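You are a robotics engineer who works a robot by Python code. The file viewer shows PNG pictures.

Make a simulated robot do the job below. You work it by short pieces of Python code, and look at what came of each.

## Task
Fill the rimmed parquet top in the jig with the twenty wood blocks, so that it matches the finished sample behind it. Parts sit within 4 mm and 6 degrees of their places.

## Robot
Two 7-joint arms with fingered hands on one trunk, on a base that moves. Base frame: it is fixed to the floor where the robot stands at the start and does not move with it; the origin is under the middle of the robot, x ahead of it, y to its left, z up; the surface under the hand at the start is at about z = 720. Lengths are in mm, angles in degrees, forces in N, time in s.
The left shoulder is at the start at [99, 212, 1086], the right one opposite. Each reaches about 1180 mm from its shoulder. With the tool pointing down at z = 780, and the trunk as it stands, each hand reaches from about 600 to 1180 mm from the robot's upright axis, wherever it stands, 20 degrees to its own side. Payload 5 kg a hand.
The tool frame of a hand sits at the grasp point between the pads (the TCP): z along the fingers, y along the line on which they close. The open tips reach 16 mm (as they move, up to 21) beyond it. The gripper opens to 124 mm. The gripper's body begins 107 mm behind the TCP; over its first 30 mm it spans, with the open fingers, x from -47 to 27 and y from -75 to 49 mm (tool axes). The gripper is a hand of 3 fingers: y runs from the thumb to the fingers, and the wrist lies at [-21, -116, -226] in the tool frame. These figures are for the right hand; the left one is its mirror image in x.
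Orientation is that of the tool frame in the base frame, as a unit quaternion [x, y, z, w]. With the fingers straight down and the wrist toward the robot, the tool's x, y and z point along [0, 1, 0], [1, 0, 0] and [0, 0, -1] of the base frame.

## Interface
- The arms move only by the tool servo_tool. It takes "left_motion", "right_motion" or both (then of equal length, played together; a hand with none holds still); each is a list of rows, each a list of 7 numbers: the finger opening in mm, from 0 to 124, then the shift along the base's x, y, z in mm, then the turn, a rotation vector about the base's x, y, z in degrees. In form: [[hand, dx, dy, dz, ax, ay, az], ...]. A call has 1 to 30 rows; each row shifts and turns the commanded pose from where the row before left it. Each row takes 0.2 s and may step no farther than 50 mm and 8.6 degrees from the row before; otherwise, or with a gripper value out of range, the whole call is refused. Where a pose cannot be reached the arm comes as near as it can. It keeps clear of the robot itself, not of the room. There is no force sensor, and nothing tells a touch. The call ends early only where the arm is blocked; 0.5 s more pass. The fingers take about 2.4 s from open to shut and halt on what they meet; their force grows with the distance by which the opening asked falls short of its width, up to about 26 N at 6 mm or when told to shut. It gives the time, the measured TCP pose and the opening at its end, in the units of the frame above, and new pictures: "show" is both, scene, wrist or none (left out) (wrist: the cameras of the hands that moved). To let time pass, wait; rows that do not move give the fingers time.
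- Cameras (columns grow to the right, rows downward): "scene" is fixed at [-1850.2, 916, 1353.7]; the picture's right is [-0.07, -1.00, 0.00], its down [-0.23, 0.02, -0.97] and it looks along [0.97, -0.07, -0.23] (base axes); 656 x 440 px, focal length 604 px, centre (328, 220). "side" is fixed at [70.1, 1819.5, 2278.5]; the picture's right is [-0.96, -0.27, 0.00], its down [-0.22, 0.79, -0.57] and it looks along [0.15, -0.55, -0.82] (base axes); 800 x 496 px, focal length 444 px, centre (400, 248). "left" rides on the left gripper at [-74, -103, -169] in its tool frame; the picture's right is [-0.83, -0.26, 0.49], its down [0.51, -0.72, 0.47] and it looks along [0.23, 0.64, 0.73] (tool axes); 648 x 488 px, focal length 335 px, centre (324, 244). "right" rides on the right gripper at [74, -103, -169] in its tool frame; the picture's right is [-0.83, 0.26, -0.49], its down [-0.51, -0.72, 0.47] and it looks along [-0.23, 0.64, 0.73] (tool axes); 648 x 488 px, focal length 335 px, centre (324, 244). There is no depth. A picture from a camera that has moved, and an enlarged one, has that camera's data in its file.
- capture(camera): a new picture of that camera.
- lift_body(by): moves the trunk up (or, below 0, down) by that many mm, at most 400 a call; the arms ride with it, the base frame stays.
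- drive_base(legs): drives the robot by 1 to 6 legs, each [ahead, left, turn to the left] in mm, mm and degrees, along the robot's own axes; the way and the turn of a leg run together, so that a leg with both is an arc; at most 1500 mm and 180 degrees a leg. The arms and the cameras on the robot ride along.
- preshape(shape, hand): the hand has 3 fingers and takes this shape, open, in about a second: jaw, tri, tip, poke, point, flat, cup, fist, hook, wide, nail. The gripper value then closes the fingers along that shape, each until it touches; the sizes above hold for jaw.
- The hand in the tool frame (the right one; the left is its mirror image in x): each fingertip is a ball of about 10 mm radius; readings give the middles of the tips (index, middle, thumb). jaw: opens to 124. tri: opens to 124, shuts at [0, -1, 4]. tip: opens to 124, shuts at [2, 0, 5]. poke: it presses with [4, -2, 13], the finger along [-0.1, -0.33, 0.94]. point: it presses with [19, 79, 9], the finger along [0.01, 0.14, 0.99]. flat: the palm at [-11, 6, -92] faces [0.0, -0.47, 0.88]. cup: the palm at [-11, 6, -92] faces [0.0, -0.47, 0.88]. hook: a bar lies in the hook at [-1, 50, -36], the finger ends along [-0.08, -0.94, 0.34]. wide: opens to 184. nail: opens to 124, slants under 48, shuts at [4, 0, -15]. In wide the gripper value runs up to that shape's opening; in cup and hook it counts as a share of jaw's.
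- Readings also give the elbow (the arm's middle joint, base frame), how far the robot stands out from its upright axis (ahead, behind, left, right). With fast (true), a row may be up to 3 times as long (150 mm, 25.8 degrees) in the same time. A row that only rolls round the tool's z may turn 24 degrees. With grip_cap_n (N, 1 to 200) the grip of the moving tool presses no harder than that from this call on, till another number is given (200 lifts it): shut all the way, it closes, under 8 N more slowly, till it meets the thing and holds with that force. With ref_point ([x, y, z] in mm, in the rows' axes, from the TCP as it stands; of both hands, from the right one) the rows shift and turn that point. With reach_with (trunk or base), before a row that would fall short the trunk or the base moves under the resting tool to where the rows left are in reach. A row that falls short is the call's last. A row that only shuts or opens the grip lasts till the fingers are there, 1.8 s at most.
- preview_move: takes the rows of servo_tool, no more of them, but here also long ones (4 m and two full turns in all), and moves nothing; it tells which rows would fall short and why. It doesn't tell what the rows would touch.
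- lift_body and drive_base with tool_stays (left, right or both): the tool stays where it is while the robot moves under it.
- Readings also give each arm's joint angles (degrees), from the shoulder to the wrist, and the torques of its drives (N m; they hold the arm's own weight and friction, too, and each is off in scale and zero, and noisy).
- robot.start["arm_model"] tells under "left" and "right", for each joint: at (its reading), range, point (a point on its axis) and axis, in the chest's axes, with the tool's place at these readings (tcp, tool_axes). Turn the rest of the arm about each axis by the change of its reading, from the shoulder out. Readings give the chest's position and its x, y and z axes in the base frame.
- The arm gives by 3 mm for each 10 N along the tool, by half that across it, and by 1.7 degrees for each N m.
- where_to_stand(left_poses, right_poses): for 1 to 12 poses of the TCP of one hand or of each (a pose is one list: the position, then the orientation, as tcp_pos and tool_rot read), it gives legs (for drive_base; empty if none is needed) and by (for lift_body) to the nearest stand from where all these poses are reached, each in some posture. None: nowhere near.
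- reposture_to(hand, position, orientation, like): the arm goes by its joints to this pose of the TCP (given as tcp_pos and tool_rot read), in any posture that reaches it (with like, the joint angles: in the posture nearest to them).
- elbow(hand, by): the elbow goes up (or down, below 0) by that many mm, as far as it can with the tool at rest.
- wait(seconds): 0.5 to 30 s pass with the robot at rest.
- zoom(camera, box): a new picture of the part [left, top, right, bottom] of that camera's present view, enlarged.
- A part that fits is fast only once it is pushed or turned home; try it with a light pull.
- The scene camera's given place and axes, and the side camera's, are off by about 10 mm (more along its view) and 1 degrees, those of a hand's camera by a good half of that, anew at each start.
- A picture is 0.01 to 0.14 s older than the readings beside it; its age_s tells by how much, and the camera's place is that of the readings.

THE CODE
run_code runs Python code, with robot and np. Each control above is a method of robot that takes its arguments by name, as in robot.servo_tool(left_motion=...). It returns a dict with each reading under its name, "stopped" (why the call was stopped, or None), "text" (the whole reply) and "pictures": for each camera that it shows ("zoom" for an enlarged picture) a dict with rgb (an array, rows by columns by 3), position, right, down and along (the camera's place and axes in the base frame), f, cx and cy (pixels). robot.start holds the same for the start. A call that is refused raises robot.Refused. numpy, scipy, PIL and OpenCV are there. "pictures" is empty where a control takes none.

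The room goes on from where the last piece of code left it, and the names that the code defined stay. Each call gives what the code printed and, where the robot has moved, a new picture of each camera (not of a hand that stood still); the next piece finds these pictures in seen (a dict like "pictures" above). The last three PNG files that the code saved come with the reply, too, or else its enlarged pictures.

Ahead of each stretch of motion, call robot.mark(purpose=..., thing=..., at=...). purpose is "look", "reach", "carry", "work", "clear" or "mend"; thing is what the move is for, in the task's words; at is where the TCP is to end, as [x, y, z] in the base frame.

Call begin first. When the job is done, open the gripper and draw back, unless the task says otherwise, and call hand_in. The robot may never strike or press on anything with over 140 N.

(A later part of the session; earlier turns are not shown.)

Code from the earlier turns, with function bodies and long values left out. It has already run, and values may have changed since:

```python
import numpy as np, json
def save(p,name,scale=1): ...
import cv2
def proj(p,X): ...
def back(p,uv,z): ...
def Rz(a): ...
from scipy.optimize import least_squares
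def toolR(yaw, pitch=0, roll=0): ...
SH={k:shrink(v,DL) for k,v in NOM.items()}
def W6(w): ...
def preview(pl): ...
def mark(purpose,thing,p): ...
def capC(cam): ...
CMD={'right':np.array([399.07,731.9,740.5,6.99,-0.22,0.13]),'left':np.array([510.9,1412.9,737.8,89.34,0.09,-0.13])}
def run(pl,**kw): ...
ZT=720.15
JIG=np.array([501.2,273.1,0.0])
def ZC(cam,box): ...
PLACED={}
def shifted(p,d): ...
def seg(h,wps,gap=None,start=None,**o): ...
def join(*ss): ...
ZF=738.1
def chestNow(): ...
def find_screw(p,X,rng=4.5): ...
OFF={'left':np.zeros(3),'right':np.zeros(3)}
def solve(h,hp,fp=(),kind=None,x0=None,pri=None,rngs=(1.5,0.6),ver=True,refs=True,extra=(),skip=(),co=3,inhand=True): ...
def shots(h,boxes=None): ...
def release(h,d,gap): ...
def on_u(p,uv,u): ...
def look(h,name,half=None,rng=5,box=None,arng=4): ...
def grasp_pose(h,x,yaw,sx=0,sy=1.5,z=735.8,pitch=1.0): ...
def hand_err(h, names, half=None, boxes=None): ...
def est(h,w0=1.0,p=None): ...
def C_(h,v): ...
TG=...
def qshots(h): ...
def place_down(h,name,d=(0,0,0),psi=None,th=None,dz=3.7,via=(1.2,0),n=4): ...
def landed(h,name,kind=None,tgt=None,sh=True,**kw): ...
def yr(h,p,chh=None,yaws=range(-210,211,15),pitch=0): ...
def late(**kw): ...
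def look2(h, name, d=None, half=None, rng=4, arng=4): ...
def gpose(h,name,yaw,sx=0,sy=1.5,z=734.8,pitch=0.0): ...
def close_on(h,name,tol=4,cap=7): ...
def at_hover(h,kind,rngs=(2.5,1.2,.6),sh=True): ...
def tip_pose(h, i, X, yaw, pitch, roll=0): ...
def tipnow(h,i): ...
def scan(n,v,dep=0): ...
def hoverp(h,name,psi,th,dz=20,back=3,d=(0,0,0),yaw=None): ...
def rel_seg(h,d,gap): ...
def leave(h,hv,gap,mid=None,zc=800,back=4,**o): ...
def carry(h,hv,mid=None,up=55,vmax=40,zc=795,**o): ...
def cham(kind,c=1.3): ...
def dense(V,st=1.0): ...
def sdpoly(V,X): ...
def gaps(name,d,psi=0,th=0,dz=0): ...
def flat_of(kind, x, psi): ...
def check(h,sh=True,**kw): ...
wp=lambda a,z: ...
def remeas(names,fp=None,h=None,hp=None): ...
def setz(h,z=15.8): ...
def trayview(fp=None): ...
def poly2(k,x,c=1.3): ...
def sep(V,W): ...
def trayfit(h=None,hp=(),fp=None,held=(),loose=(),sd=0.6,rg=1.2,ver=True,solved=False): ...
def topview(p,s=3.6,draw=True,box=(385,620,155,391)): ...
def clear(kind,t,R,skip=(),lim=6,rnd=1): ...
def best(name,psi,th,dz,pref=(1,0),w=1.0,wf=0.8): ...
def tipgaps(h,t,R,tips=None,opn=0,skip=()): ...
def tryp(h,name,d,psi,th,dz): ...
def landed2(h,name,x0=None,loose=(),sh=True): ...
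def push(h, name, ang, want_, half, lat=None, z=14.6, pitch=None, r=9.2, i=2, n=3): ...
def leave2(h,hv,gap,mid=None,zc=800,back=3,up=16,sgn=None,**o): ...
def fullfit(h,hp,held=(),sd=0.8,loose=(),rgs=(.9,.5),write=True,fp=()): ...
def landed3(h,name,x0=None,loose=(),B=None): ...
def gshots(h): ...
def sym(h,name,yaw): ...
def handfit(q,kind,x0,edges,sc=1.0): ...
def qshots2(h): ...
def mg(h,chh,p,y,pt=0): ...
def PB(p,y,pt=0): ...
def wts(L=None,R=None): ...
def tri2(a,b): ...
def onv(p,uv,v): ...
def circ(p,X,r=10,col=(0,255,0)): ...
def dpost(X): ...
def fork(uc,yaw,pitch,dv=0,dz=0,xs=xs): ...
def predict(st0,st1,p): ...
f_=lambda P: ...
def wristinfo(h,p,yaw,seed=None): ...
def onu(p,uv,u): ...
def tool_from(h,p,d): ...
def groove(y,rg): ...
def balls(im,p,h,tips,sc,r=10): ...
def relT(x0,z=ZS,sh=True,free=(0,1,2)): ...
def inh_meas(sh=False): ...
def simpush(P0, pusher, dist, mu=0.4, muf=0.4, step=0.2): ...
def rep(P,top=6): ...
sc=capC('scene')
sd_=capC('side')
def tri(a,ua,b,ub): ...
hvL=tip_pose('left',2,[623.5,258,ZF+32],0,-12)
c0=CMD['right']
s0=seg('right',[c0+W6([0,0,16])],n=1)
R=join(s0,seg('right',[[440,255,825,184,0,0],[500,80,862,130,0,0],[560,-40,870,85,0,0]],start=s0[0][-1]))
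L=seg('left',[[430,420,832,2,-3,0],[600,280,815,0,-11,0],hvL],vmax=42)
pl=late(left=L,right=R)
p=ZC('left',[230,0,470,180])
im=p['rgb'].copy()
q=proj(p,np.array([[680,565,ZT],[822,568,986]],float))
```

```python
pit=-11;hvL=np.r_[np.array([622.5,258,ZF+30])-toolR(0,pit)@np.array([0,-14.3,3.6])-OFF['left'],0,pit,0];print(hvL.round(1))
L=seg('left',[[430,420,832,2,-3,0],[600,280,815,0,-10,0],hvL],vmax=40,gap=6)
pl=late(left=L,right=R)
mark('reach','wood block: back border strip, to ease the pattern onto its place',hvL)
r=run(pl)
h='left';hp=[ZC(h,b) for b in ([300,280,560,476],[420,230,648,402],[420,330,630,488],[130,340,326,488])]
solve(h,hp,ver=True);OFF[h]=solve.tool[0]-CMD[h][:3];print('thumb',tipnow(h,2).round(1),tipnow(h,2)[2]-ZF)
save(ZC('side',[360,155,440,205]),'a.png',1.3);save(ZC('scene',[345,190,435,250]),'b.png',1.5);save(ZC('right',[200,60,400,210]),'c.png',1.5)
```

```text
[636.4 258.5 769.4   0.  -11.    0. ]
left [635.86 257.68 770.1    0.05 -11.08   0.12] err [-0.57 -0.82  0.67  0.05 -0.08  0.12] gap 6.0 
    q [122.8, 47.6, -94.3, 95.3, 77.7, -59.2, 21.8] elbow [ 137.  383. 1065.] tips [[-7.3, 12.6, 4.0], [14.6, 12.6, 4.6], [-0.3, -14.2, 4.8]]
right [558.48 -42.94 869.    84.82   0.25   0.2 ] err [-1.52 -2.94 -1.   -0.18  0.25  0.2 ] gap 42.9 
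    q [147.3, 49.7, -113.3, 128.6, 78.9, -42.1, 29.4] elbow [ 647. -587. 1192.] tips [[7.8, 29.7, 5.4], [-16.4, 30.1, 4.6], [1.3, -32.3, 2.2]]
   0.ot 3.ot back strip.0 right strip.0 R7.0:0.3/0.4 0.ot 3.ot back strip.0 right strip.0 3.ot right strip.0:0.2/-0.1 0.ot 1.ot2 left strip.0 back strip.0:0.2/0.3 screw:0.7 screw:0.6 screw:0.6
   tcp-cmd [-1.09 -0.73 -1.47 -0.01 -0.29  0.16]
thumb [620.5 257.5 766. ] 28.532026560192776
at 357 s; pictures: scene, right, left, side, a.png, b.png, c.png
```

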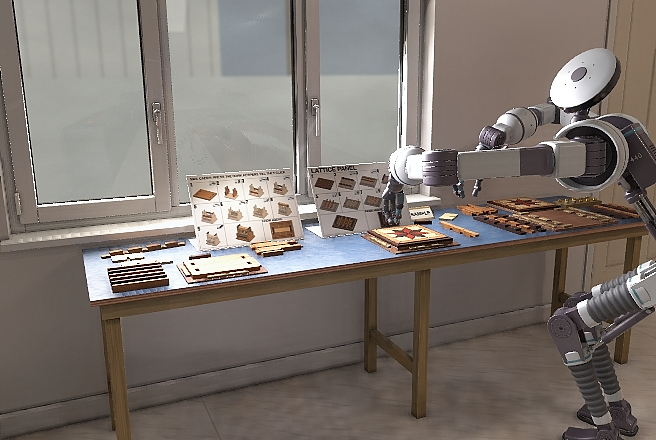

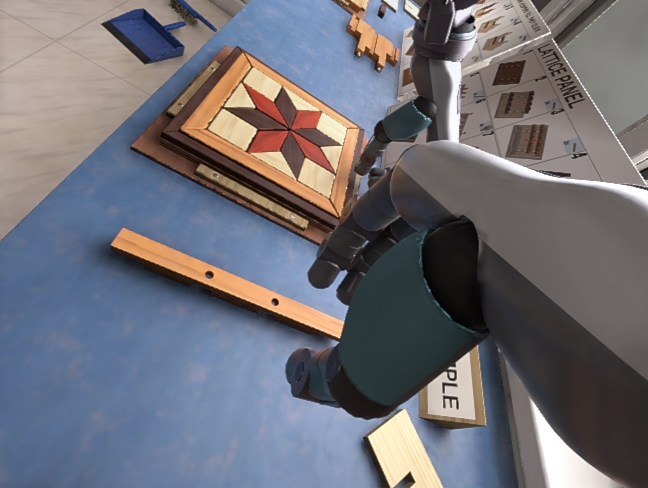

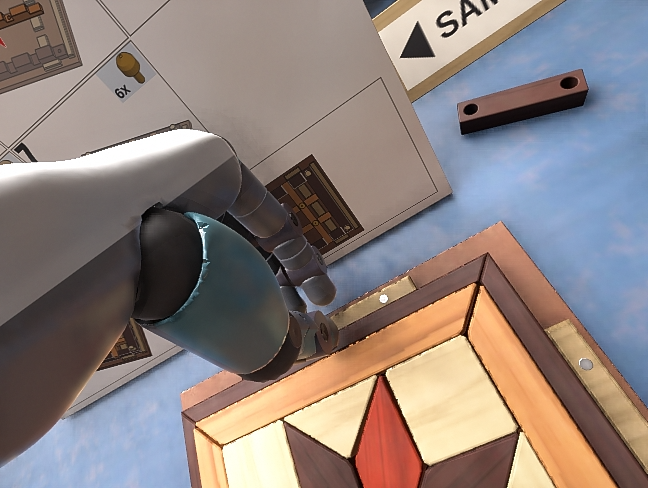

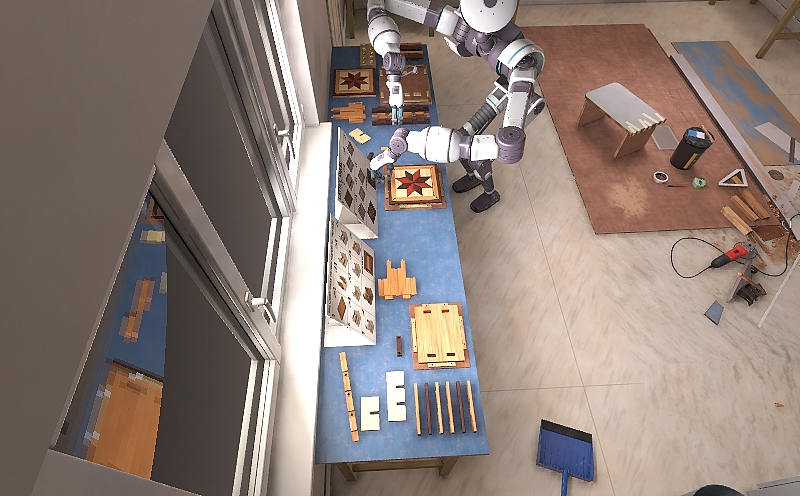

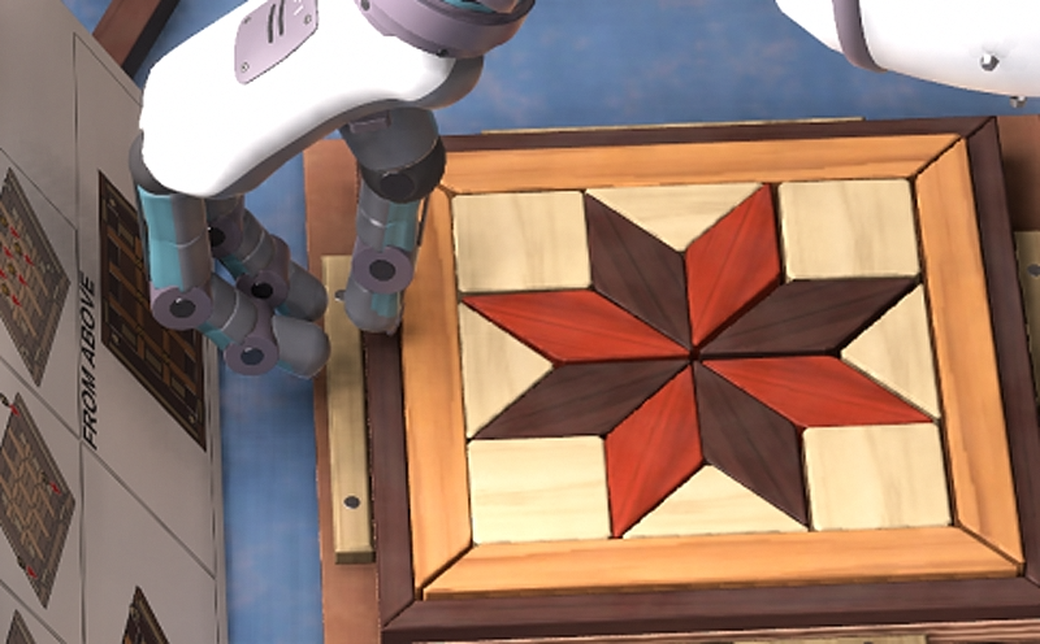

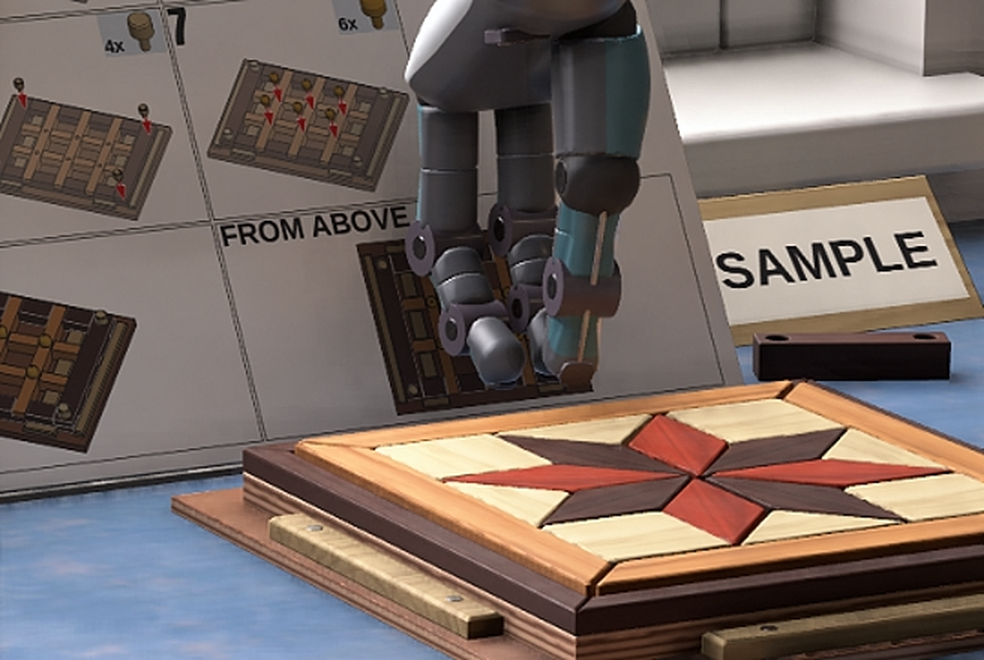

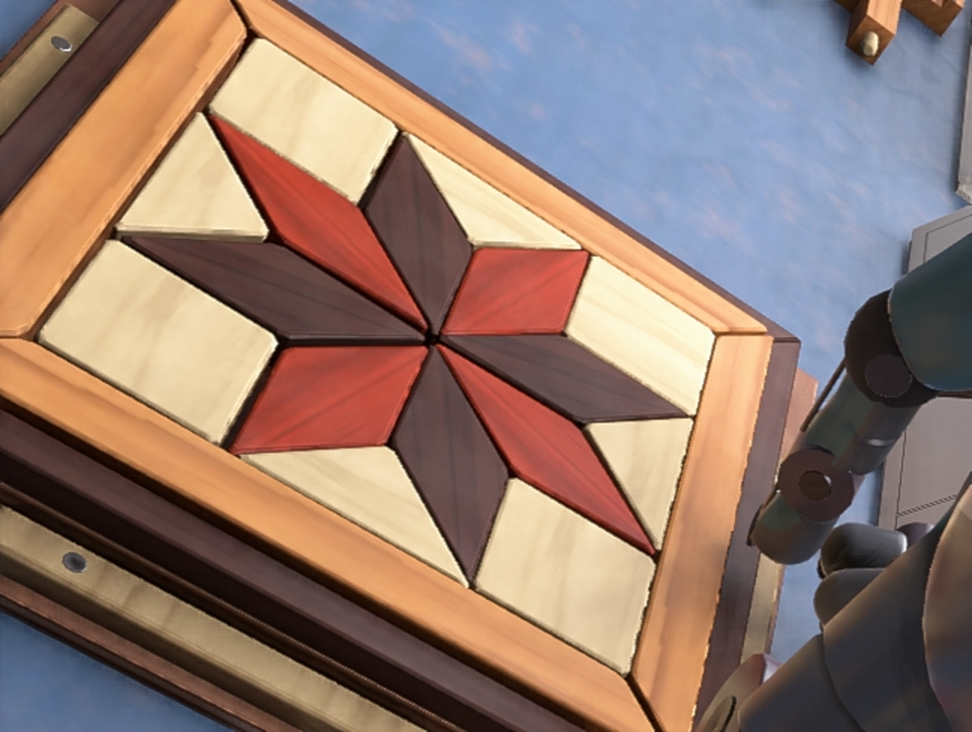

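```python
d_l,tool_l=solve.d.copy(),solve.tool
rp=[ZC('right',b) for b in ([200,60,400,210],[150,90,300,203],[190,130,340,243],[200,35,330,133])]
solve('right',rp,ver=True);dR=solve.d.copy();fullfit('right',rp,sd=.5,write=False);dR=fullfit.d.copy()
def viewthumb(name='a.png'):
    t,R=tool_l;tip=np.array([0,-14.3,4.0]);C=t+R@tip;N=C+R@np.array([0,-5,12.8]);print('ball',C.round(1),round(C[2]-ZF,1),'nail',N.round(1),round(N[2]-ZF,1))
    ims=[]
    for q in (shifted(ZC('right',[310,125,418,206]),dR),ZC('scene',[360,195,430,242]),ZC('side',[352,160,420,202])):
        uv=proj(q,N);x0,y0=int(np.clip(uv[0]-110,0,q['rgb'].shape[1]-220)),int(np.clip(uv[1]-130,0,q['rgb'].shape[0]-200))
        im=cv2.resize(np.clip(q['rgb'][y0:y0+200,x0:x0+220]*1.4,0,255).astype(np.uint8),None,fx=2.4,fy=2.4,interpolation=cv2.INTER_CUBIC)
        for P,c in ((C,(0,255,255)),(N,(255,0,0))): cv2.circle(im,tuple(((proj(q,P)-[x0,y0])*2.4).astype(int)),2,c,-1)
        ims.append(im)
    save(np.hstack(ims),name)
viewthumb()
```

```text
0.ot 1.ot2:0.5/0.4 2.ot Q45.1 Q315.1 T90.0 left strip.0:0.0/-0.2 back strip.0 right strip.2 R1.0:-0.9/-0.2 R7.0 R7.1 R6.1 R5.2:-0.2/-0.1 R5.3:-0.1/0.5 Q225.0:0.5/0.6 Q225.1:-0.3/-0.2 Q225.2:0.2/0.5 R4.2 R4.3:-0.7/-0.5 R2.0:-0.0/0.7 Q135.1 Q135.2:-0.4/0.0 front strip.0:0.2/0.4 T180.2:-0.6/-0.6 2.ot 3.it2:0.7/0.7 T90.0 right strip.2:-0.1/-0.2 R5.2 R5.3:-0.1/0.4 Q225.0:0.6/0.7 Q225.1:-0.2/-0.2 Q225.2:0.2/0.4 R4.2 R4.3:-0.6/-0.5 R2.0:-0.2/0.3 front strip.0:0.3/0.6 T180.2:-0.5/-0.5 Q315.1:0.2/0.2 right strip.1 right strip.2 R7.0 R7.1 R6.1 R5.3:-0.1/0.4 Q225.0:0.5/0.6 1.ot2:0.4/0.3 2.ot T90.0 left strip.0 R1.0:-0.9/-0.1 R5.2 Q225.1 Q225.2:0.2/0.4 R4.2 R4.3:-0.6/-0.5 R2.0:-0.4/0.4 Q135.1 Q135.2:-0.4/-0.0 front strip.0:0.1/0.3 front strip.3:-0.3/-0.2 T180.2:-0.5/-0.5 screw:1.0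 screw:1.2 screw:0.9 screw:1.1 screw:1.1 screw:1.0 screw:0.9
   tcp-cmd [ 0.71 -2.23 -1.27 -0.18  0.13  0.29]
cam [ 0.17 -0.1   0.46  0.03 -0.02  0.03] rim [((0, 'ot'), [-0.1, -0.0]), ((1, 'ot2'), [0.2, 0.1]), ((2, 'ot'), [-0.0, 0.0]), ((2, 'ot'), [0.1, 0.1]), ((1, 'ot2'), [0.2, -0.0]), ((2, 'ot'), [0.0, 0.1])] screws [[0.2, -0.1], [0.7, -0.2], [0.3, -0.1], [0.5, -0.4], [0.6, -0.1], [0.1, -0.5], [0.2, -0.1]]
Q45          off [1.4 1.7 0. ] |2.2| sd [0.2 0.3] moved [-0.2  0.6 -0. ] 0:0.0 1:0.1
T0           off [1.2 2.8 0.1] |3.1| sd [0.1 0.2] moved [-0.4  0.4  0.1] 0:0.1 1:0.1 0:0.1 1:0.0
R0           off [0.9 1.3 0.1] |1.6| sd [0.3 0.2] moved [-0.4 -0.2 -0.5] 1:0.1 1:0.2 0:0.1 1:0.1
Q315         off [1.2 0.5 0.1] |1.3| sd [0.1 0.2] moved [-0.4  0.1 -0. ] 0:0.0 1:0.0 0:0.0 1:0.0
T90          off [ 0.8  2.  -0.2] |2.2| sd [0.5 0.2] moved [ 0.   0.6 -0. ] 0:0.1 0:0.1 0:0.1
left strip   off [ 1.   1.3 -0. ] |1.6| sd [0.5 0.1] moved [ 0.   0.4 -0. ] 0:0.3 0:0.3
back strip   off [0.7 0.1 0. ] |0.7| sd [0.2 0.3] moved [-0.2  0.2  0. ] 0:0.0 1:0.1
right strip  off [-0.3  0.1 -0. ] |0.4| sd [0.2 0.1] moved [-0.2  0.4 -0.1] 1:0.0 2:0.1 2:0.2 3:0.1 1:0.0 2:0.1
R1           off [2.  1.9 0.7] |2.8| sd [0.1 0.2] moved [-0.3  0.1 -0.2] 0:0.1 3:0.4 0:0.1 3:0.1
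R7           off [1.5 1.1 1. ] |1.9| sd [0.3 0.2] moved [-0.   0.5 -0.2] 0:0.0 1:0.1 1:0.0 0:0.0 1:0.0
T270         off [ 3.7 -0.4 -0.1] |3.7| sd [0.1 0.1] moved [-0.3  0.4  0.2] 1:0.1 2:0.0 1:0.0 2:0.0 1:0.0 2:0.0
R6           off [1.8 0.4 0.1] |1.8| sd [0.1 0.2] moved [-0.5  0.7 -0.2] 0:0.5 1:0.1 1:0.1 0:0.4 1:0.1
R5           off [ 2.7 -2.2  0.3] |3.5| sd [0.1 0.1] moved [-0.   0.5  0.5] 1:0.1 2:0.1 3:0.2 1:0.1 2:0.1 3:0.2 1:0.1 3:0.2 2:0.1
Q225         off [ 1.3  0.5 -0.4] |1.4| sd [0.1 0.2] moved [0.4 0.7 0.4] 1:0.1 2:0.1 1:0.1 2:0.1 1:0.1 2:0.1
R4           off [ 3.3  0.8 -1.2] |3.4| sd [0.3 0.2] moved [0.  0.5 0.4] 2:0.1 3:0.2 2:0.1 3:0.1 2:0.0 3:0.1
R2           off [2.9 0.1 0.2] |2.9| sd [0.1 0.2] moved [-0.2  0.4 -0.1] 0:0.9 2:0.3 3:0.3 0:0.7 2:0.2 3:0.1 0:0.7 2:0.2 3:0.1
Q135         off [1.8 2.  0.3] |2.7| sd [0.1 0.2] moved [-0.2  0.5  0.3] 1:0.2 2:0.1 1:0.2 2:0.1
R3           off [2.6 1.6 0.3] |3.1| sd [0.3 0.2] moved [ 0.7 -0.1  0.1] 2:0.1 3:0.4 2:0.1 3:0.2 2:0.1 3:0.3
front strip  off [0.  0.2 0.1] |0.3| sd [0.1 0.3] moved [0.4 0.7 0.1] 0:0.0 0:0.1 0:0.1 3:0.2
T180         off [1.  2.2 0.1] |2.4| sd [0.1 0.2] moved [0.4 1.1 0.1] 0:0.0 2:0.1 0:0.1 2:0.1 0:0.1 2:0.1
ball [620.5 257.8 766.8] 29.4 nail [613.1 257.8 755.3] 17.8
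at 357 s; pictures: a.png
```

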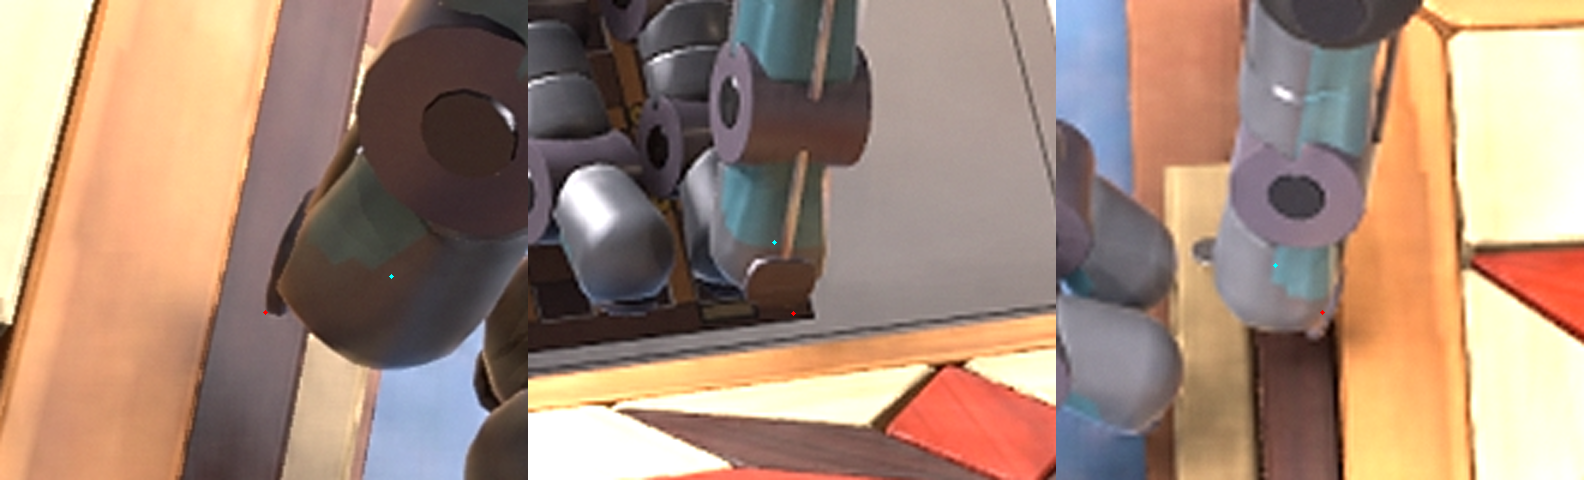

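```python
h='left';c=CMD[h].copy();a=c+W6([0.6,0,-9.4]);b=c+W6([-3.9,0,-9.4])
s1=seg(h,[a],n=2);s=join(s1,seg(h,[b],start=a,n=3))
mark('work','wood block: back border strip, pushed about 2.5 mm to centre the pattern',b)
r=run({h:s})
hp=[ZC(h,b_) for b_ in ([300,280,560,476],[420,230,648,402],[420,330,630,488],[130,340,326,488])]
P0={n:(k,x.copy()) for n,(k,x) in PLACED.items()}
save(np.hstack([ZC('right',[230,95,400,223])['rgb'],hp[0]['rgb']]),'b.png',1.3)
save(topview(ZC('side',[376,160,450,206]),4.5),'c.png')
```

```text
left [630.88 259.8  760.9    0.04 -11.02   0.02] err [-1.65  1.3   0.87  0.04 -0.02  0.02] gap 6.0 
    q [122.0, 47.9, -94.3, 95.6, 76.9, -58.6, 22.0] elbow [ 134.  386. 1062.] tips [[-7.3, 12.6, 4.0], [14.6, 12.6, 4.6], [-0.3, -14.2, 4.8]]
at 358 s; pictures: scene, left, side, b.png, c.png
```

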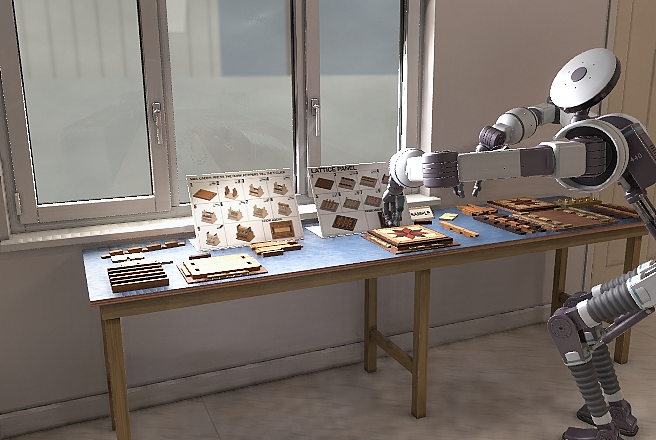

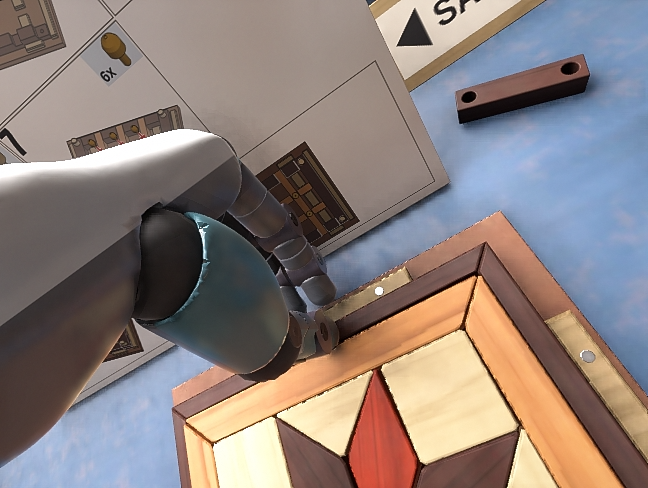

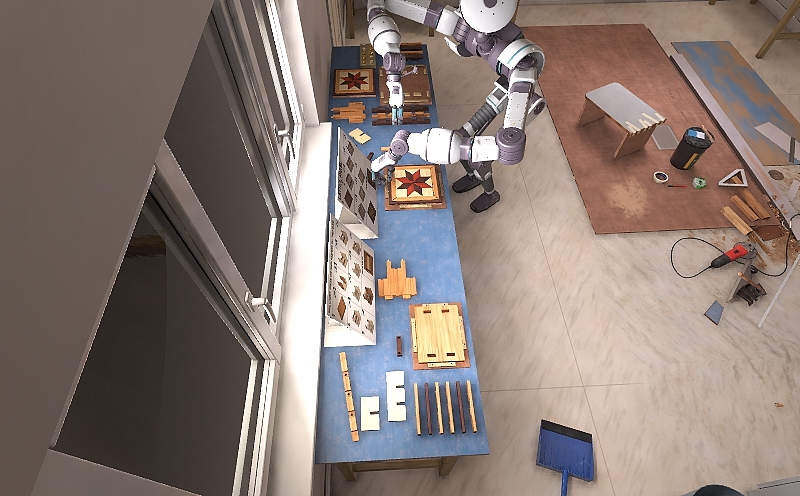

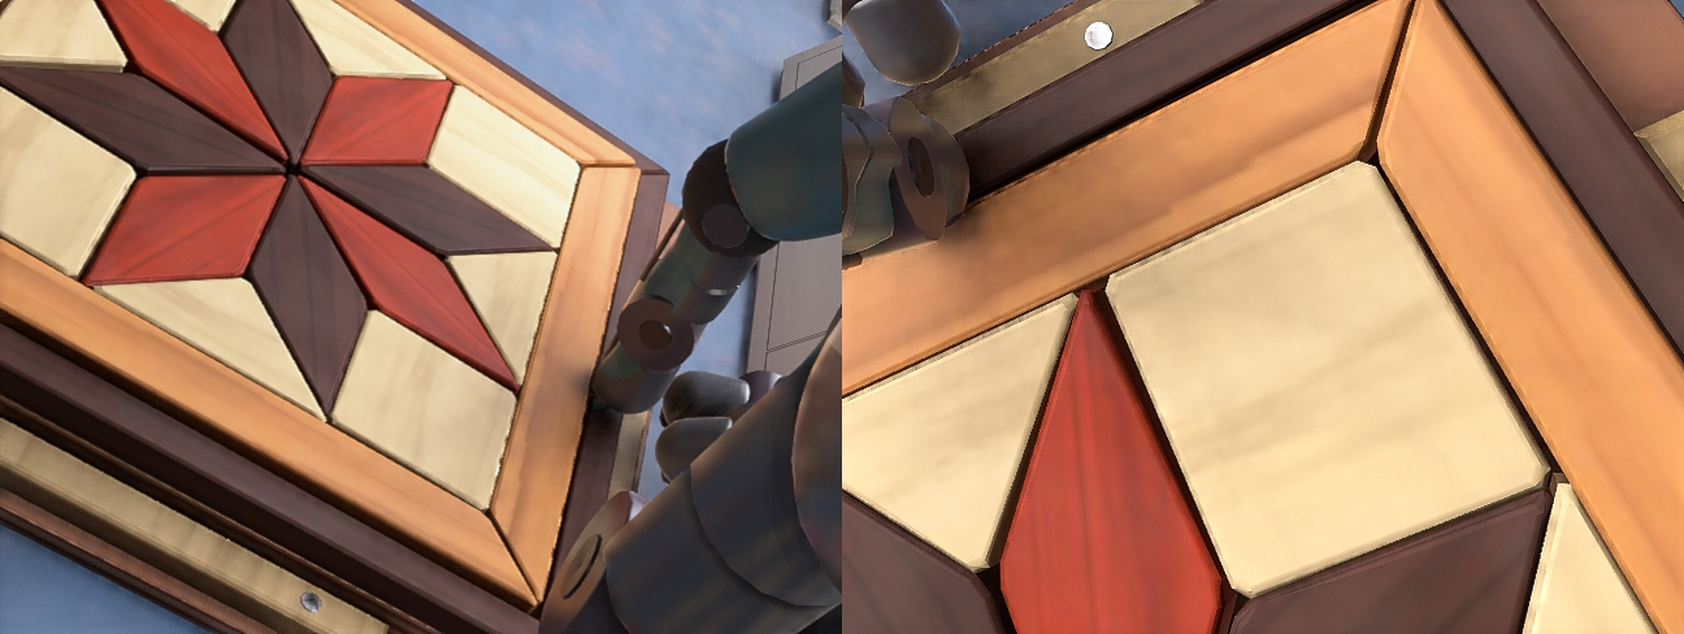

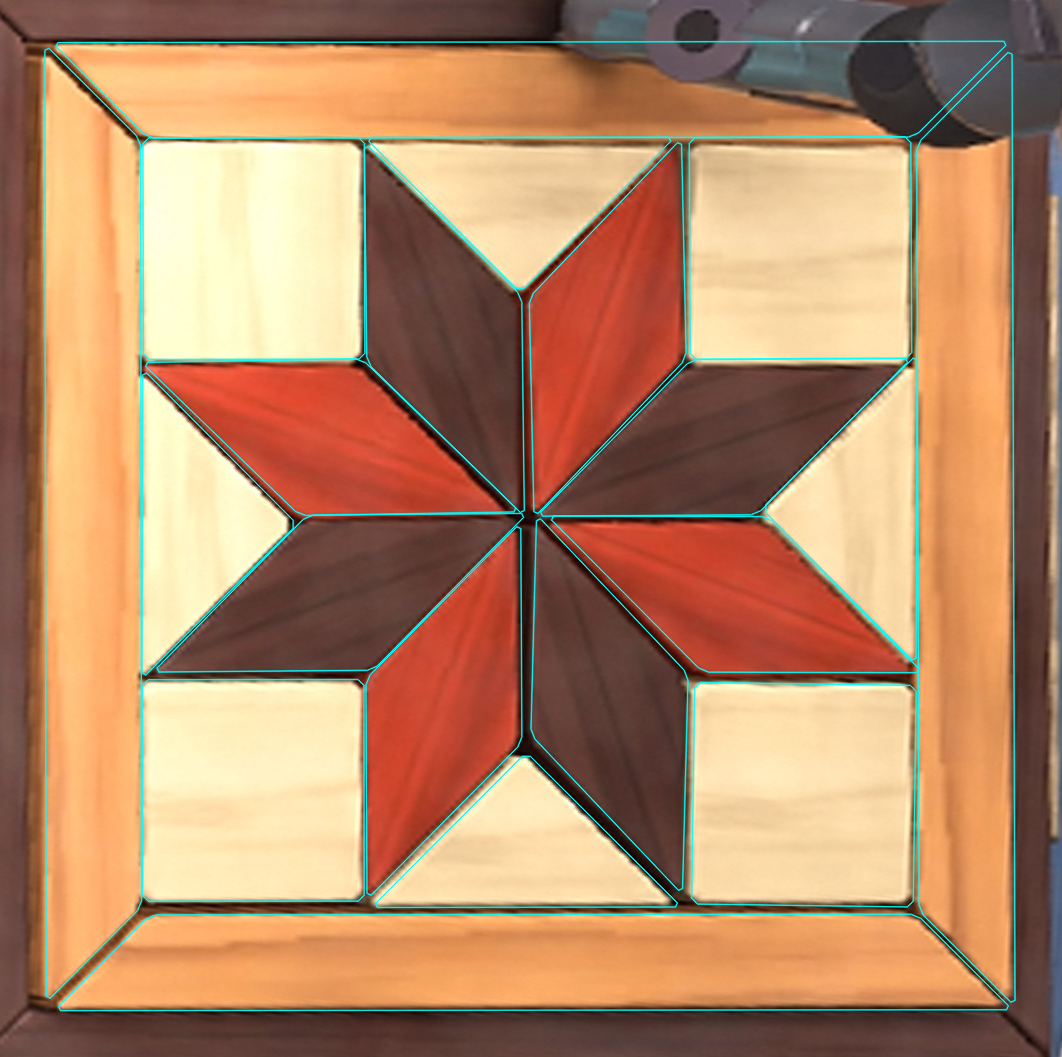

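```python
XR0=dict(fullfit.X)
def measR(start,sd=1.0,rgs=(1.3,.8,.5)):
    for n,X in start.items(): PLACED[n]=(PLACED[n][0],np.r_[X[:3],ZF,0,0])
    rp=[ZC('right',b) for b in ([200,60,400,210],[150,90,300,203],[190,130,340,243],[200,35,330,133])]
    solve('right',rp,ver=False);fullfit('right',rp,sd=sd,rgs=rgs,write=True);return rp
PB={n:(PLACED[n][0],np.r_[X,ZF,0,0]) for n,X in XR0.items()}
Ps,_=simpush(PB,('back strip',(610.8,258),(-1,0)),1.0)
rp=measR({n:x for n,(k,x) in Ps.items()});XR1=dict(fullfit.X)
print({n:(XR1[n]-XR0[n]).round(1).tolist() for n in XR1});print(rep(PLACED))
hp=[ZC('left',b_) for b_ in ([300,280,560,476],[420,230,648,402],[420,330,630,488],[130,340,326,488])]
solve('left',hp,ver=True);tool_l=solve.tool;viewthumb()
```

```text
cam [-0.1  -0.71 -0.09 -0.04  0.05 -0.07] rim [((1, 'ot2'), [0.0, 0.0]), ((2, 'ot'), [-0.0, 0.0]), ((2, 'ot'), [0.1, 0.1]), ((1, 'ot2'), [0.0, -0.0]), ((2, 'ot'), [0.0, 0.1])] screws [[0.0, -0.1], [0.3, 0.1], [0.1, 0.0], [0.1, -0.0], [0.3, 0.1], [-0.4, -0.2], [0.2, -0.1]]
Q45          off [ 0.8  2.2 -0.2] |2.4| sd [0.2 0.2] moved [ 0.   0.4 -0. ] 0:0.0 1:0.0
T0           off [ 0.4  3.1 -0.3] |3.1| sd [0.2 0.2] moved [-0.1  0.2 -0. ] 0:0.1 1:0.1 0:0.0 1:0.0
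R0           off [ 0.2  1.7 -0.2] |1.7| sd [0.4 0.3] moved [-0.2  0.1 -0. ] 1:0.0 1:0.1 0:0.0 1:0.2
Q315         off [-0.   1.2 -0.3] |1.2| sd [0.2 0.2] moved [-0.3  0.5 -0. ] 0:0.1 1:0.0 0:0.1 1:0.0
T90          off [0.8 2.4 0.1] |2.5| sd [1.  0.1] moved [0.  0.4 0.3] 0:0.1 0:0.1 0:0.1
left strip   off [1.  1.5 0. ] |1.8| sd [1.  0.1] moved [-0.   0.2  0. ] 0:0.3 0:0.3
back strip   off [-0.2  0.6 -0.3] |0.6| sd [0.2 0.4] moved [ 0.1  0.5 -0.1] 0:0.0 1:0.0
right strip  off [-0.1  0.7 -0. ] |0.7| sd [0.3 0.1] moved [ 0.3  0.7 -0. ] 1:0.1 2:0.0 2:0.0 3:0.1 1:0.0 2:0.0
R1           off [1.3 2.1 0.2] |2.5| sd [0.1 0.2] moved [-0.1 -0.1 -0.3] 0:0.3 3:0.4 0:0.1 3:0.1
R7           off [1.6 1.7 0.9] |2.3| sd [0.4 0.2] moved [ 0.   0.6 -0.1] 0:0.1 1:0.1 1:0.1 0:0.0 1:0.0
T270         off [ 2.6  0.3 -0.1] |2.7| sd [0.2 0.1] moved [-0.7  0.8  0.2] 1:0.0 2:0.1 1:0.0 2:0.0 1:0.0 2:0.0
R6           off [ 0.8  1.4 -0.5] |1.6| sd [0.1 0.2] moved [-0.3  0.7 -0.3] 0:0.7 1:0.1 0:0.1 1:0.1 0:0.4 1:0.1
R5           off [ 1.6 -1.4  0.5] |2.2| sd [0.1 0.1] moved [-0.3  0.5 -0.2] 1:0.1 2:0.1 3:0.2 1:0.1 2:0.2 3:0.2 1:0.1 3:0.2 2:0.2
Q225         off [ 1.3  1.  -0.3] |1.6| sd [0.1 0.2] moved [0.  0.5 0.1] 1:0.1 2:0.0 1:0.1 2:0.0 1:0.1 2:0.0
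R4           off [ 3.2  1.2 -1.1] |3.4| sd [0.2 0.1] moved [-0.   0.4  0.1] 2:0.1 3:0.2 2:0.1 3:0.0 2:0.0 3:0.1
R2           off [2.2 1.  0.2] |2.5| sd [0.1 0.2] moved [-0.1  0.6 -0.1] 2:0.3 3:0.3 0:0.9 2:0.3 3:0.1 0:0.7 2:0.2 3:0.1
Q135         off [1.8 2.4 0.3] |3.0| sd [0.1 0.2] moved [-0.   0.4  0. ] 1:0.1 2:0.1 1:0.1 2:0.1
R3           off [ 2.7  1.8 -0.1] |3.3| sd [0.3 0.2] moved [ 0.3  0.3 -0.3] 2:0.1 2:0.1 3:0.1 2:0.1 3:0.4
front strip  off [0.  0.7 0.1] |0.7| sd [0.1 0.3] moved [-0.   0.4  0. ] 0:0.1 0:0.1 0:0.0 3:0.0
T180         off [0.9 2.7 0.2] |2.8| sd [0.1 0.2] moved [-0.   0.5  0.1] 0:0.0 2:0.1 0:0.1 2:0.0 0:0.1 2:0.1
{'Q45': [-0.6, 0.5, -0.2], 'T0': [-0.9, 0.3, -0.4], 'R0': [-0.8, 0.4, -0.3], 'Q315': [-1.2, 0.7, -0.4], 'T90': [0.0, 0.4, 0.3], 'left strip': [-0.0, 0.2, 0.0], 'back strip': [-0.9, 0.5, -0.3], 'right strip': [0.3, 0.7, -0.0], 'R1': [-0.8, 0.2, -0.5], 'R7': [0.0, 0.6, -0.1], 'T270': [-1.0, 0.7, -0.0], 'R6': [-1.0, 1.0, -0.6], 'R5': [-1.0, 0.8, 0.2], 'Q225': [0.0, 0.5, 0.1], 'R4': [-0.1, 0.4, 0.1], 'R2': [-0.7, 0.9, -0.1], 'Q135': [-0.0, 0.4, 0.0], 'R3': [0.1, 0.2, -0.4], 'front strip': [-0.0, 0.4, 0.0], 'T180': [-0.0, 0.5, 0.1]}
R4(3.2,1.2)=3.4 R3(2.7,1.8)=3.3 T0(0.4,3.1)=3.1 Q135(1.8,2.4)=3.0 T180(0.9,2.7)=2.8 T270(2.6,0.3)=2.7
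   0.ot 3.ot back strip.0:0.6/0.4 0.ot 3.ot back strip.0:0.6/0.5 3.ot right strip.0:-0.8/-0.7 0.ot 1.ot2 left strip.0:0.4/0.4 back strip.0 screw:0.7 screw:0.6 screw:0.6
   tcp-cmd [-0.58  0.4  -1.06 -0.   -0.09  0.13]
ball [617.1 258.9 757.8] 20.4 nail [609.8 258.9 746.2] 8.8
at 358 s; pictures: a.png
```

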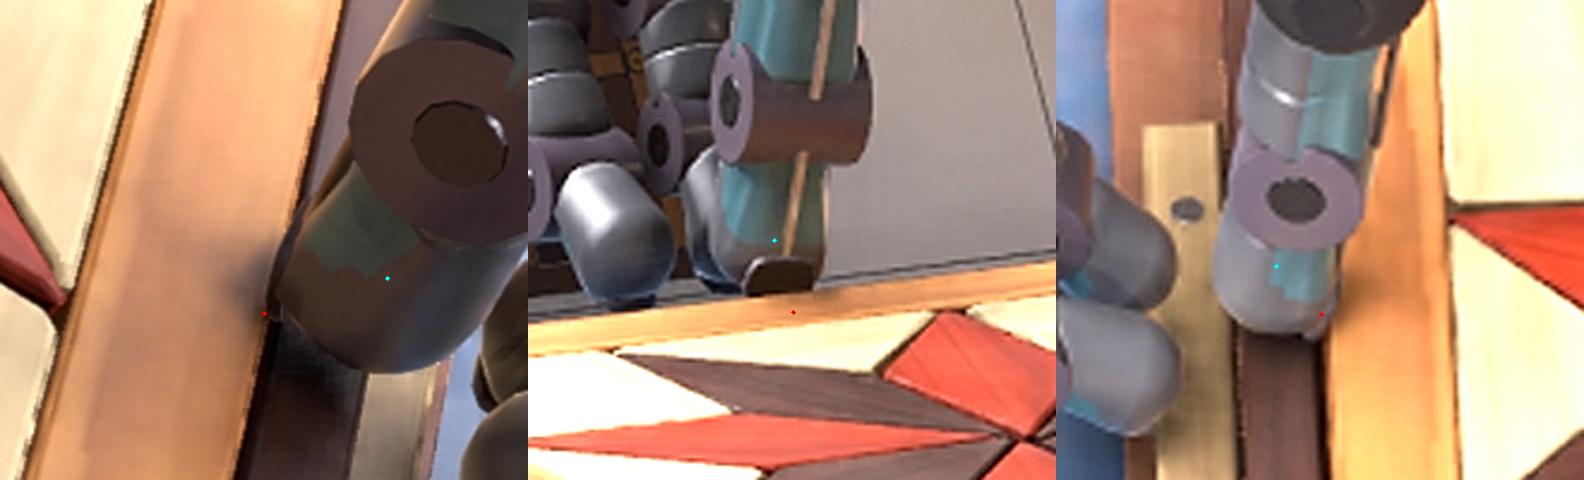

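```python
still=['T90','left strip','Q225','Q135','front strip','T180','R4','R3']
bias=np.mean([XR1[n]-XR0[n] for n in still],0);print('bias',bias.round(2))
PC={n:(k,np.r_[x[:3]+(0 if n in still else XR1[n]-XR0[n]-bias),ZF,0,0]) for n,(k,x) in P0.items()}
PD={n:(k,np.r_[XR1[n]-bias-[0,.3,0],ZF,0,0]) for n,(k,x) in P0.items()}
for P in (PC,PD):
    print('now',rep(P))
    for mu in (.25,.6):
        for dist in (1,1.6,2.4):
            Q,F=simpush(P,('back strip',(609.8,259),(-1,0)),dist,mu=mu,muf=mu);print('  ',mu,dist,rep(Q))
```

```text
bias [0.   0.39 0.04]
now R4(3.2,0.3)=3.3 T270(3.0,-0.5)=3.0 R5(1.7,-2.3)=2.9 R3(1.9,1.7)=2.5 R2(2.5,0.2)=2.5 Q135(2.0,1.4)=2.4
   0.25 1 R4(2.6,0.2)=2.6 T270(2.5,-0.8)=2.6 Q135(2.0,1.4)=2.4 R5(1.0,-2.2)=2.4 R3(1.7,1.6)=2.3 T0(-0.2,2.1)=2.1
   0.25 1.6 Q135(1.9,1.5)=2.4 T270(2.2,-1.0)=2.4 T0(-0.8,2.1)=2.2 R5(0.4,-2.1)=2.1 R3(1.5,1.4)=2.1 R4(2.0,0.0)=2.0
   0.25 2.4 T0(-1.5,2.0)=2.5 Q315(-2.3,1.0)=2.5 back strip(-2.3,0.0)=2.3 R0(-0.3,2.2)=2.2 T270(1.8,-1.2)=2.1 Q135(1.4,1.6)=2.1
   0.6 1 R4(2.6,0.1)=2.6 R5(1.1,-2.3)=2.5 Q135(2.0,1.4)=2.4 T270(2.3,-0.6)=2.3 T0(-0.2,2.1)=2.2 R3(1.3,1.6)=2.1
   0.6 1.6 T0(-0.8,2.2)=2.4 Q135(1.8,1.5)=2.3 R5(0.4,-2.1)=2.2 T270(1.9,-0.7)=2.0 R4(2.0,-0.0)=2.0 R0(-0.2,1.9)=1.9
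   0.6 2.4 T0(-1.5,2.4)=2.8 Q315(-2.4,1.0)=2.6 right strip(-1.9,-1.6)=2.5 R0(-0.9,2.1)=2.3 back strip(-2.3,-0.1)=2.3 Q135(1.5,1.7)=2.2
now R4(3.2,0.5)=3.3 R3(2.7,1.1)=3.0 T270(2.6,-0.4)=2.7 R5(1.6,-2.1)=2.7 Q135(1.7,1.7)=2.4 T0(0.4,2.4)=2.4
   0.25 1 R4(2.7,0.4)=2.7 R3(2.5,1.0)=2.6 Q135(1.7,1.7)=2.4 T270(2.4,-0.6)=2.4 T0(-0.4,2.2)=2.3 T180(0.9,2.0)=2.2
   0.25 1.6 Q135(1.7,1.7)=2.4 R3(2.3,0.8)=2.4 T0(-1.0,2.1)=2.4 T270(2.1,-0.8)=2.2 T180(0.9,2.0)=2.2 R4(2.0,0.3)=2.0
   0.25 2.4 T0(-1.7,2.1)=2.7 Q315(-2.5,0.9)=2.7 back strip(-2.5,-0.0)=2.5 T180(0.9,2.0)=2.2 Q135(1.3,1.7)=2.2 R3(2.0,0.7)=2.1
   0.6 1 R4(2.6,0.4)=2.6 Q135(1.7,1.7)=2.4 R3(2.2,1.0)=2.4 T0(-0.4,2.3)=2.4 T270(2.3,-0.5)=2.3 R5(1.0,-2.0)=2.2
   0.6 1.6 T0(-1.0,2.4)=2.6 Q135(1.7,1.7)=2.4 T180(0.9,2.0)=2.2 R3(1.9,0.9)=2.1 R4(2.0,0.2)=2.0 T270(1.9,-0.6)=2.0
   0.6 2.4 T0(-1.6,2.5)=3.0 right strip(-2.2,-1.7)=2.8 Q315(-2.6,0.9)=2.8 back strip(-2.4,-0.1)=2.4 R0(-1.6,1.6)=2.3 T180(0.9,2.0)=2.2
at 358 s; pictures: none, as the robot has not moved
```

```python
h='left';b=CMD[h]+W6([-1.6,0,0]);mark('work','wood block: back border strip, pushed on to centre the pattern',b)
r=run({h:seg(h,[b],n=2)})
PB={n:(PLACED[n][0],np.r_[X,ZF,0,0]) for n,X in XR1.items()}
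Ps,_=simpush(PD,('back strip',(609.8,259),(-1,0)),1.4)
rp=measR({n:x+[0,.4,0,0,0,0] for n,(k,x) in Ps.items()});XR2=dict(fullfit.X)
print({n:(XR2[n]-XR1[n]).round(1).tolist() for n in XR1});print(rep(PLACED))
save(topview(ZC('side',[376,160,450,206]),4.5),'c.png')
```

```text
left [629.16 258.49 760.2    0.04 -11.02   0.02] err [-1.77 -0.01  0.17  0.04 -0.02  0.02] gap 6.0 
    q [121.9, 48.1, -94.2, 95.9, 76.8, -58.6, 22.1] elbow [ 133.  387. 1060.] tips [[-7.3, 12.6, 4.0], [14.6, 12.6, 4.6], [0.2, -12.9, 2.8]]
cam [ 0.02  0.42 -0.93 -0.01  0.02  0.04] rim [((1, 'ot2'), [0.1, -0.1]), ((2, 'ot'), [-0.0, 0.0]), ((2, 'ot'), [0.1, 0.0]), ((1, 'ot2'), [0.0, -0.1]), ((2, 'ot'), [0.0, 0.0])] screws [[0.1, -0.0], [0.5, -0.2], [0.2, -0.1], [0.4, -0.4], [0.5, -0.2], [-0.0, -0.5], [0.1, -0.0]]
Q45          off [-0.   2.  -0.4] |2.0| sd [0.2 0.2] moved [ 0.3  0.  -0. ] 0:0.0 1:0.0 1:0.0
T0           off [-0.4  2.4 -0.4] |2.5| sd [0.2 0.3] moved [ 0.4 -0.4  0. ] 0:0.1 1:0.0 0:0.1 1:0.0
R0           off [-0.4  1.4 -0.5] |1.5| sd [0.3 0.3] moved [ 0.3 -0.4 -0.1] 1:0.1 1:0.1 0:0.1 1:0.2
Q315         off [-0.8  0.7 -0.2] |1.0| sd [0.2 0.2] moved [ 0.5 -0.4  0.2] 0:0.1 1:0.1 0:0.1 1:0.1
T90          off [ 0.8  2.3 -0.1] |2.5| sd [1.  0.2] moved [ 0.   0.2 -0.1] 0:0.1 0:0.1 0:0.1
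left strip   off [ 1.   1.5 -0. ] |1.8| sd [1.  0.2] moved [-0.   0.3  0. ] 0:0.3 0:0.3
back strip   off [-1.   0.3 -0.3] |1.0| sd [0.2 0.3] moved [0.6 0.  0.1] 0:0.0 1:0.0
right strip  off [-0.1  0.3 -0.1] |0.3| sd [0.3 0.2] moved [0.3 0.1 0.2] 1:0.0 2:0.0 2:0.0 3:0.0 1:0.0 2:0.0
R1           off [0.6 1.8 0. ] |1.9| sd [0.1 0.2] moved [ 0.3 -0.2  0.1] 0:0.4 3:0.7 0:0.2 3:0.2
R7           off [0.9 1.3 0.2] |1.6| sd [0.4 0.2] moved [ 0.6 -0.5 -0.2] 0:0.1 1:0.0 1:0.0 0:0.1 1:0.0
T270         off [ 2.  -0.2 -0.2] |2.0| sd [0.2 0.2] moved [-0.1  0.1  0.2] 1:0.0 2:0.0 1:0.0 2:0.0 1:0.0 2:0.0
R6           off [ 0.   1.  -0.5] |1.0| sd [0.1 0.2] moved [ 0.4 -0.2 -0. ] 0:0.6 1:0.1 0:0.0 1:0.1 0:0.5 1:0.0
R5           off [ 0.9 -1.8  0.3] |2.0| sd [0.1 0.2] moved [ 0.4 -0.3  0.2] 1:0.2 2:0.1 3:0.6 1:0.2 2:0.2 3:0.3 1:0.2 3:0.3 2:0.2
Q225         off [ 1.3  0.7 -0.4] |1.5| sd [0.1 0.2] moved [ 0.1 -0.  -0.2] 1:0.1 2:0.0 1:0.1 2:0.0 1:0.1 2:0.1
R4           off [ 2.7  0.8 -0.6] |2.9| sd [0.2 0.2] moved [ 0.6  0.2 -0. ] 2:0.1 2:0.1 3:0.1 2:0.1 3:0.1
R2           off [ 1.6  0.6 -0.9] |1.7| sd [0.1 0.2] moved [ 0.4 -0.4 -0.7] 0:0.6 2:0.7 3:0.3 0:0.7 2:0.6 3:0.1 0:0.7 2:0.5 3:0.2
Q135         off [1.8 2.5 0.2] |3.1| sd [0.1 0.2] moved [ 0.1  0.3 -0.1] 1:0.1 2:0.1 1:0.1 2:0.1
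R3           off [ 2.1  1.7 -0.6] |2.7| sd [0.2 0.2] moved [-0.1  0.4 -0.2] 2:0.1 2:0.2 3:0.2 2:0.1 3:0.2
front strip  off [0.  0.8 0.1] |0.8| sd [0.1 0.3] moved [0.  0.5 0. ] 0:0.0 0:0.0 0:0.0 3:0.0
T180         off [1.  2.5 0.2] |2.7| sd [0.1 0.2] moved [0.  0.1 0. ] 0:0.0 2:0.1 0:0.1 2:0.0 0:0.0 2:0.1
{'Q45': [-0.8, -0.3, -0.1], 'T0': [-0.8, -0.6, -0.1], 'R0': [-0.6, -0.3, -0.3], 'Q315': [-0.7, -0.6, 0.1], 'T90': [0.0, -0.1, -0.2], 'left strip': [-0.1, 0.0, -0.0], 'back strip': [-0.8, -0.3, -0.0], 'right strip': [-0.1, -0.5, -0.1], 'R1': [-0.7, -0.3, -0.2], 'R7': [-0.7, -0.4, -0.7], 'T270': [-0.6, -0.4, -0.1], 'R6': [-0.7, -0.4, 0.0], 'R5': [-0.7, -0.4, -0.1], 'Q225': [0.0, -0.3, -0.1], 'R4': [-0.5, -0.4, 0.5], 'R2': [-0.6, -0.4, -1.0], 'Q135': [0.1, 0.1, -0.1], 'R3': [-0.7, -0.1, -0.5], 'front strip': [0.0, 0.2, -0.0], 'T180': [0.0, -0.1, -0.0]}
Q135(1.8,2.5)=3.1 R4(2.7,0.8)=2.9 T180(1.0,2.5)=2.7 R3(2.1,1.7)=2.7 T0(-0.4,2.4)=2.5 T90(0.8,2.3)=2.5
at 359 s; pictures: scene, side, c.png
```

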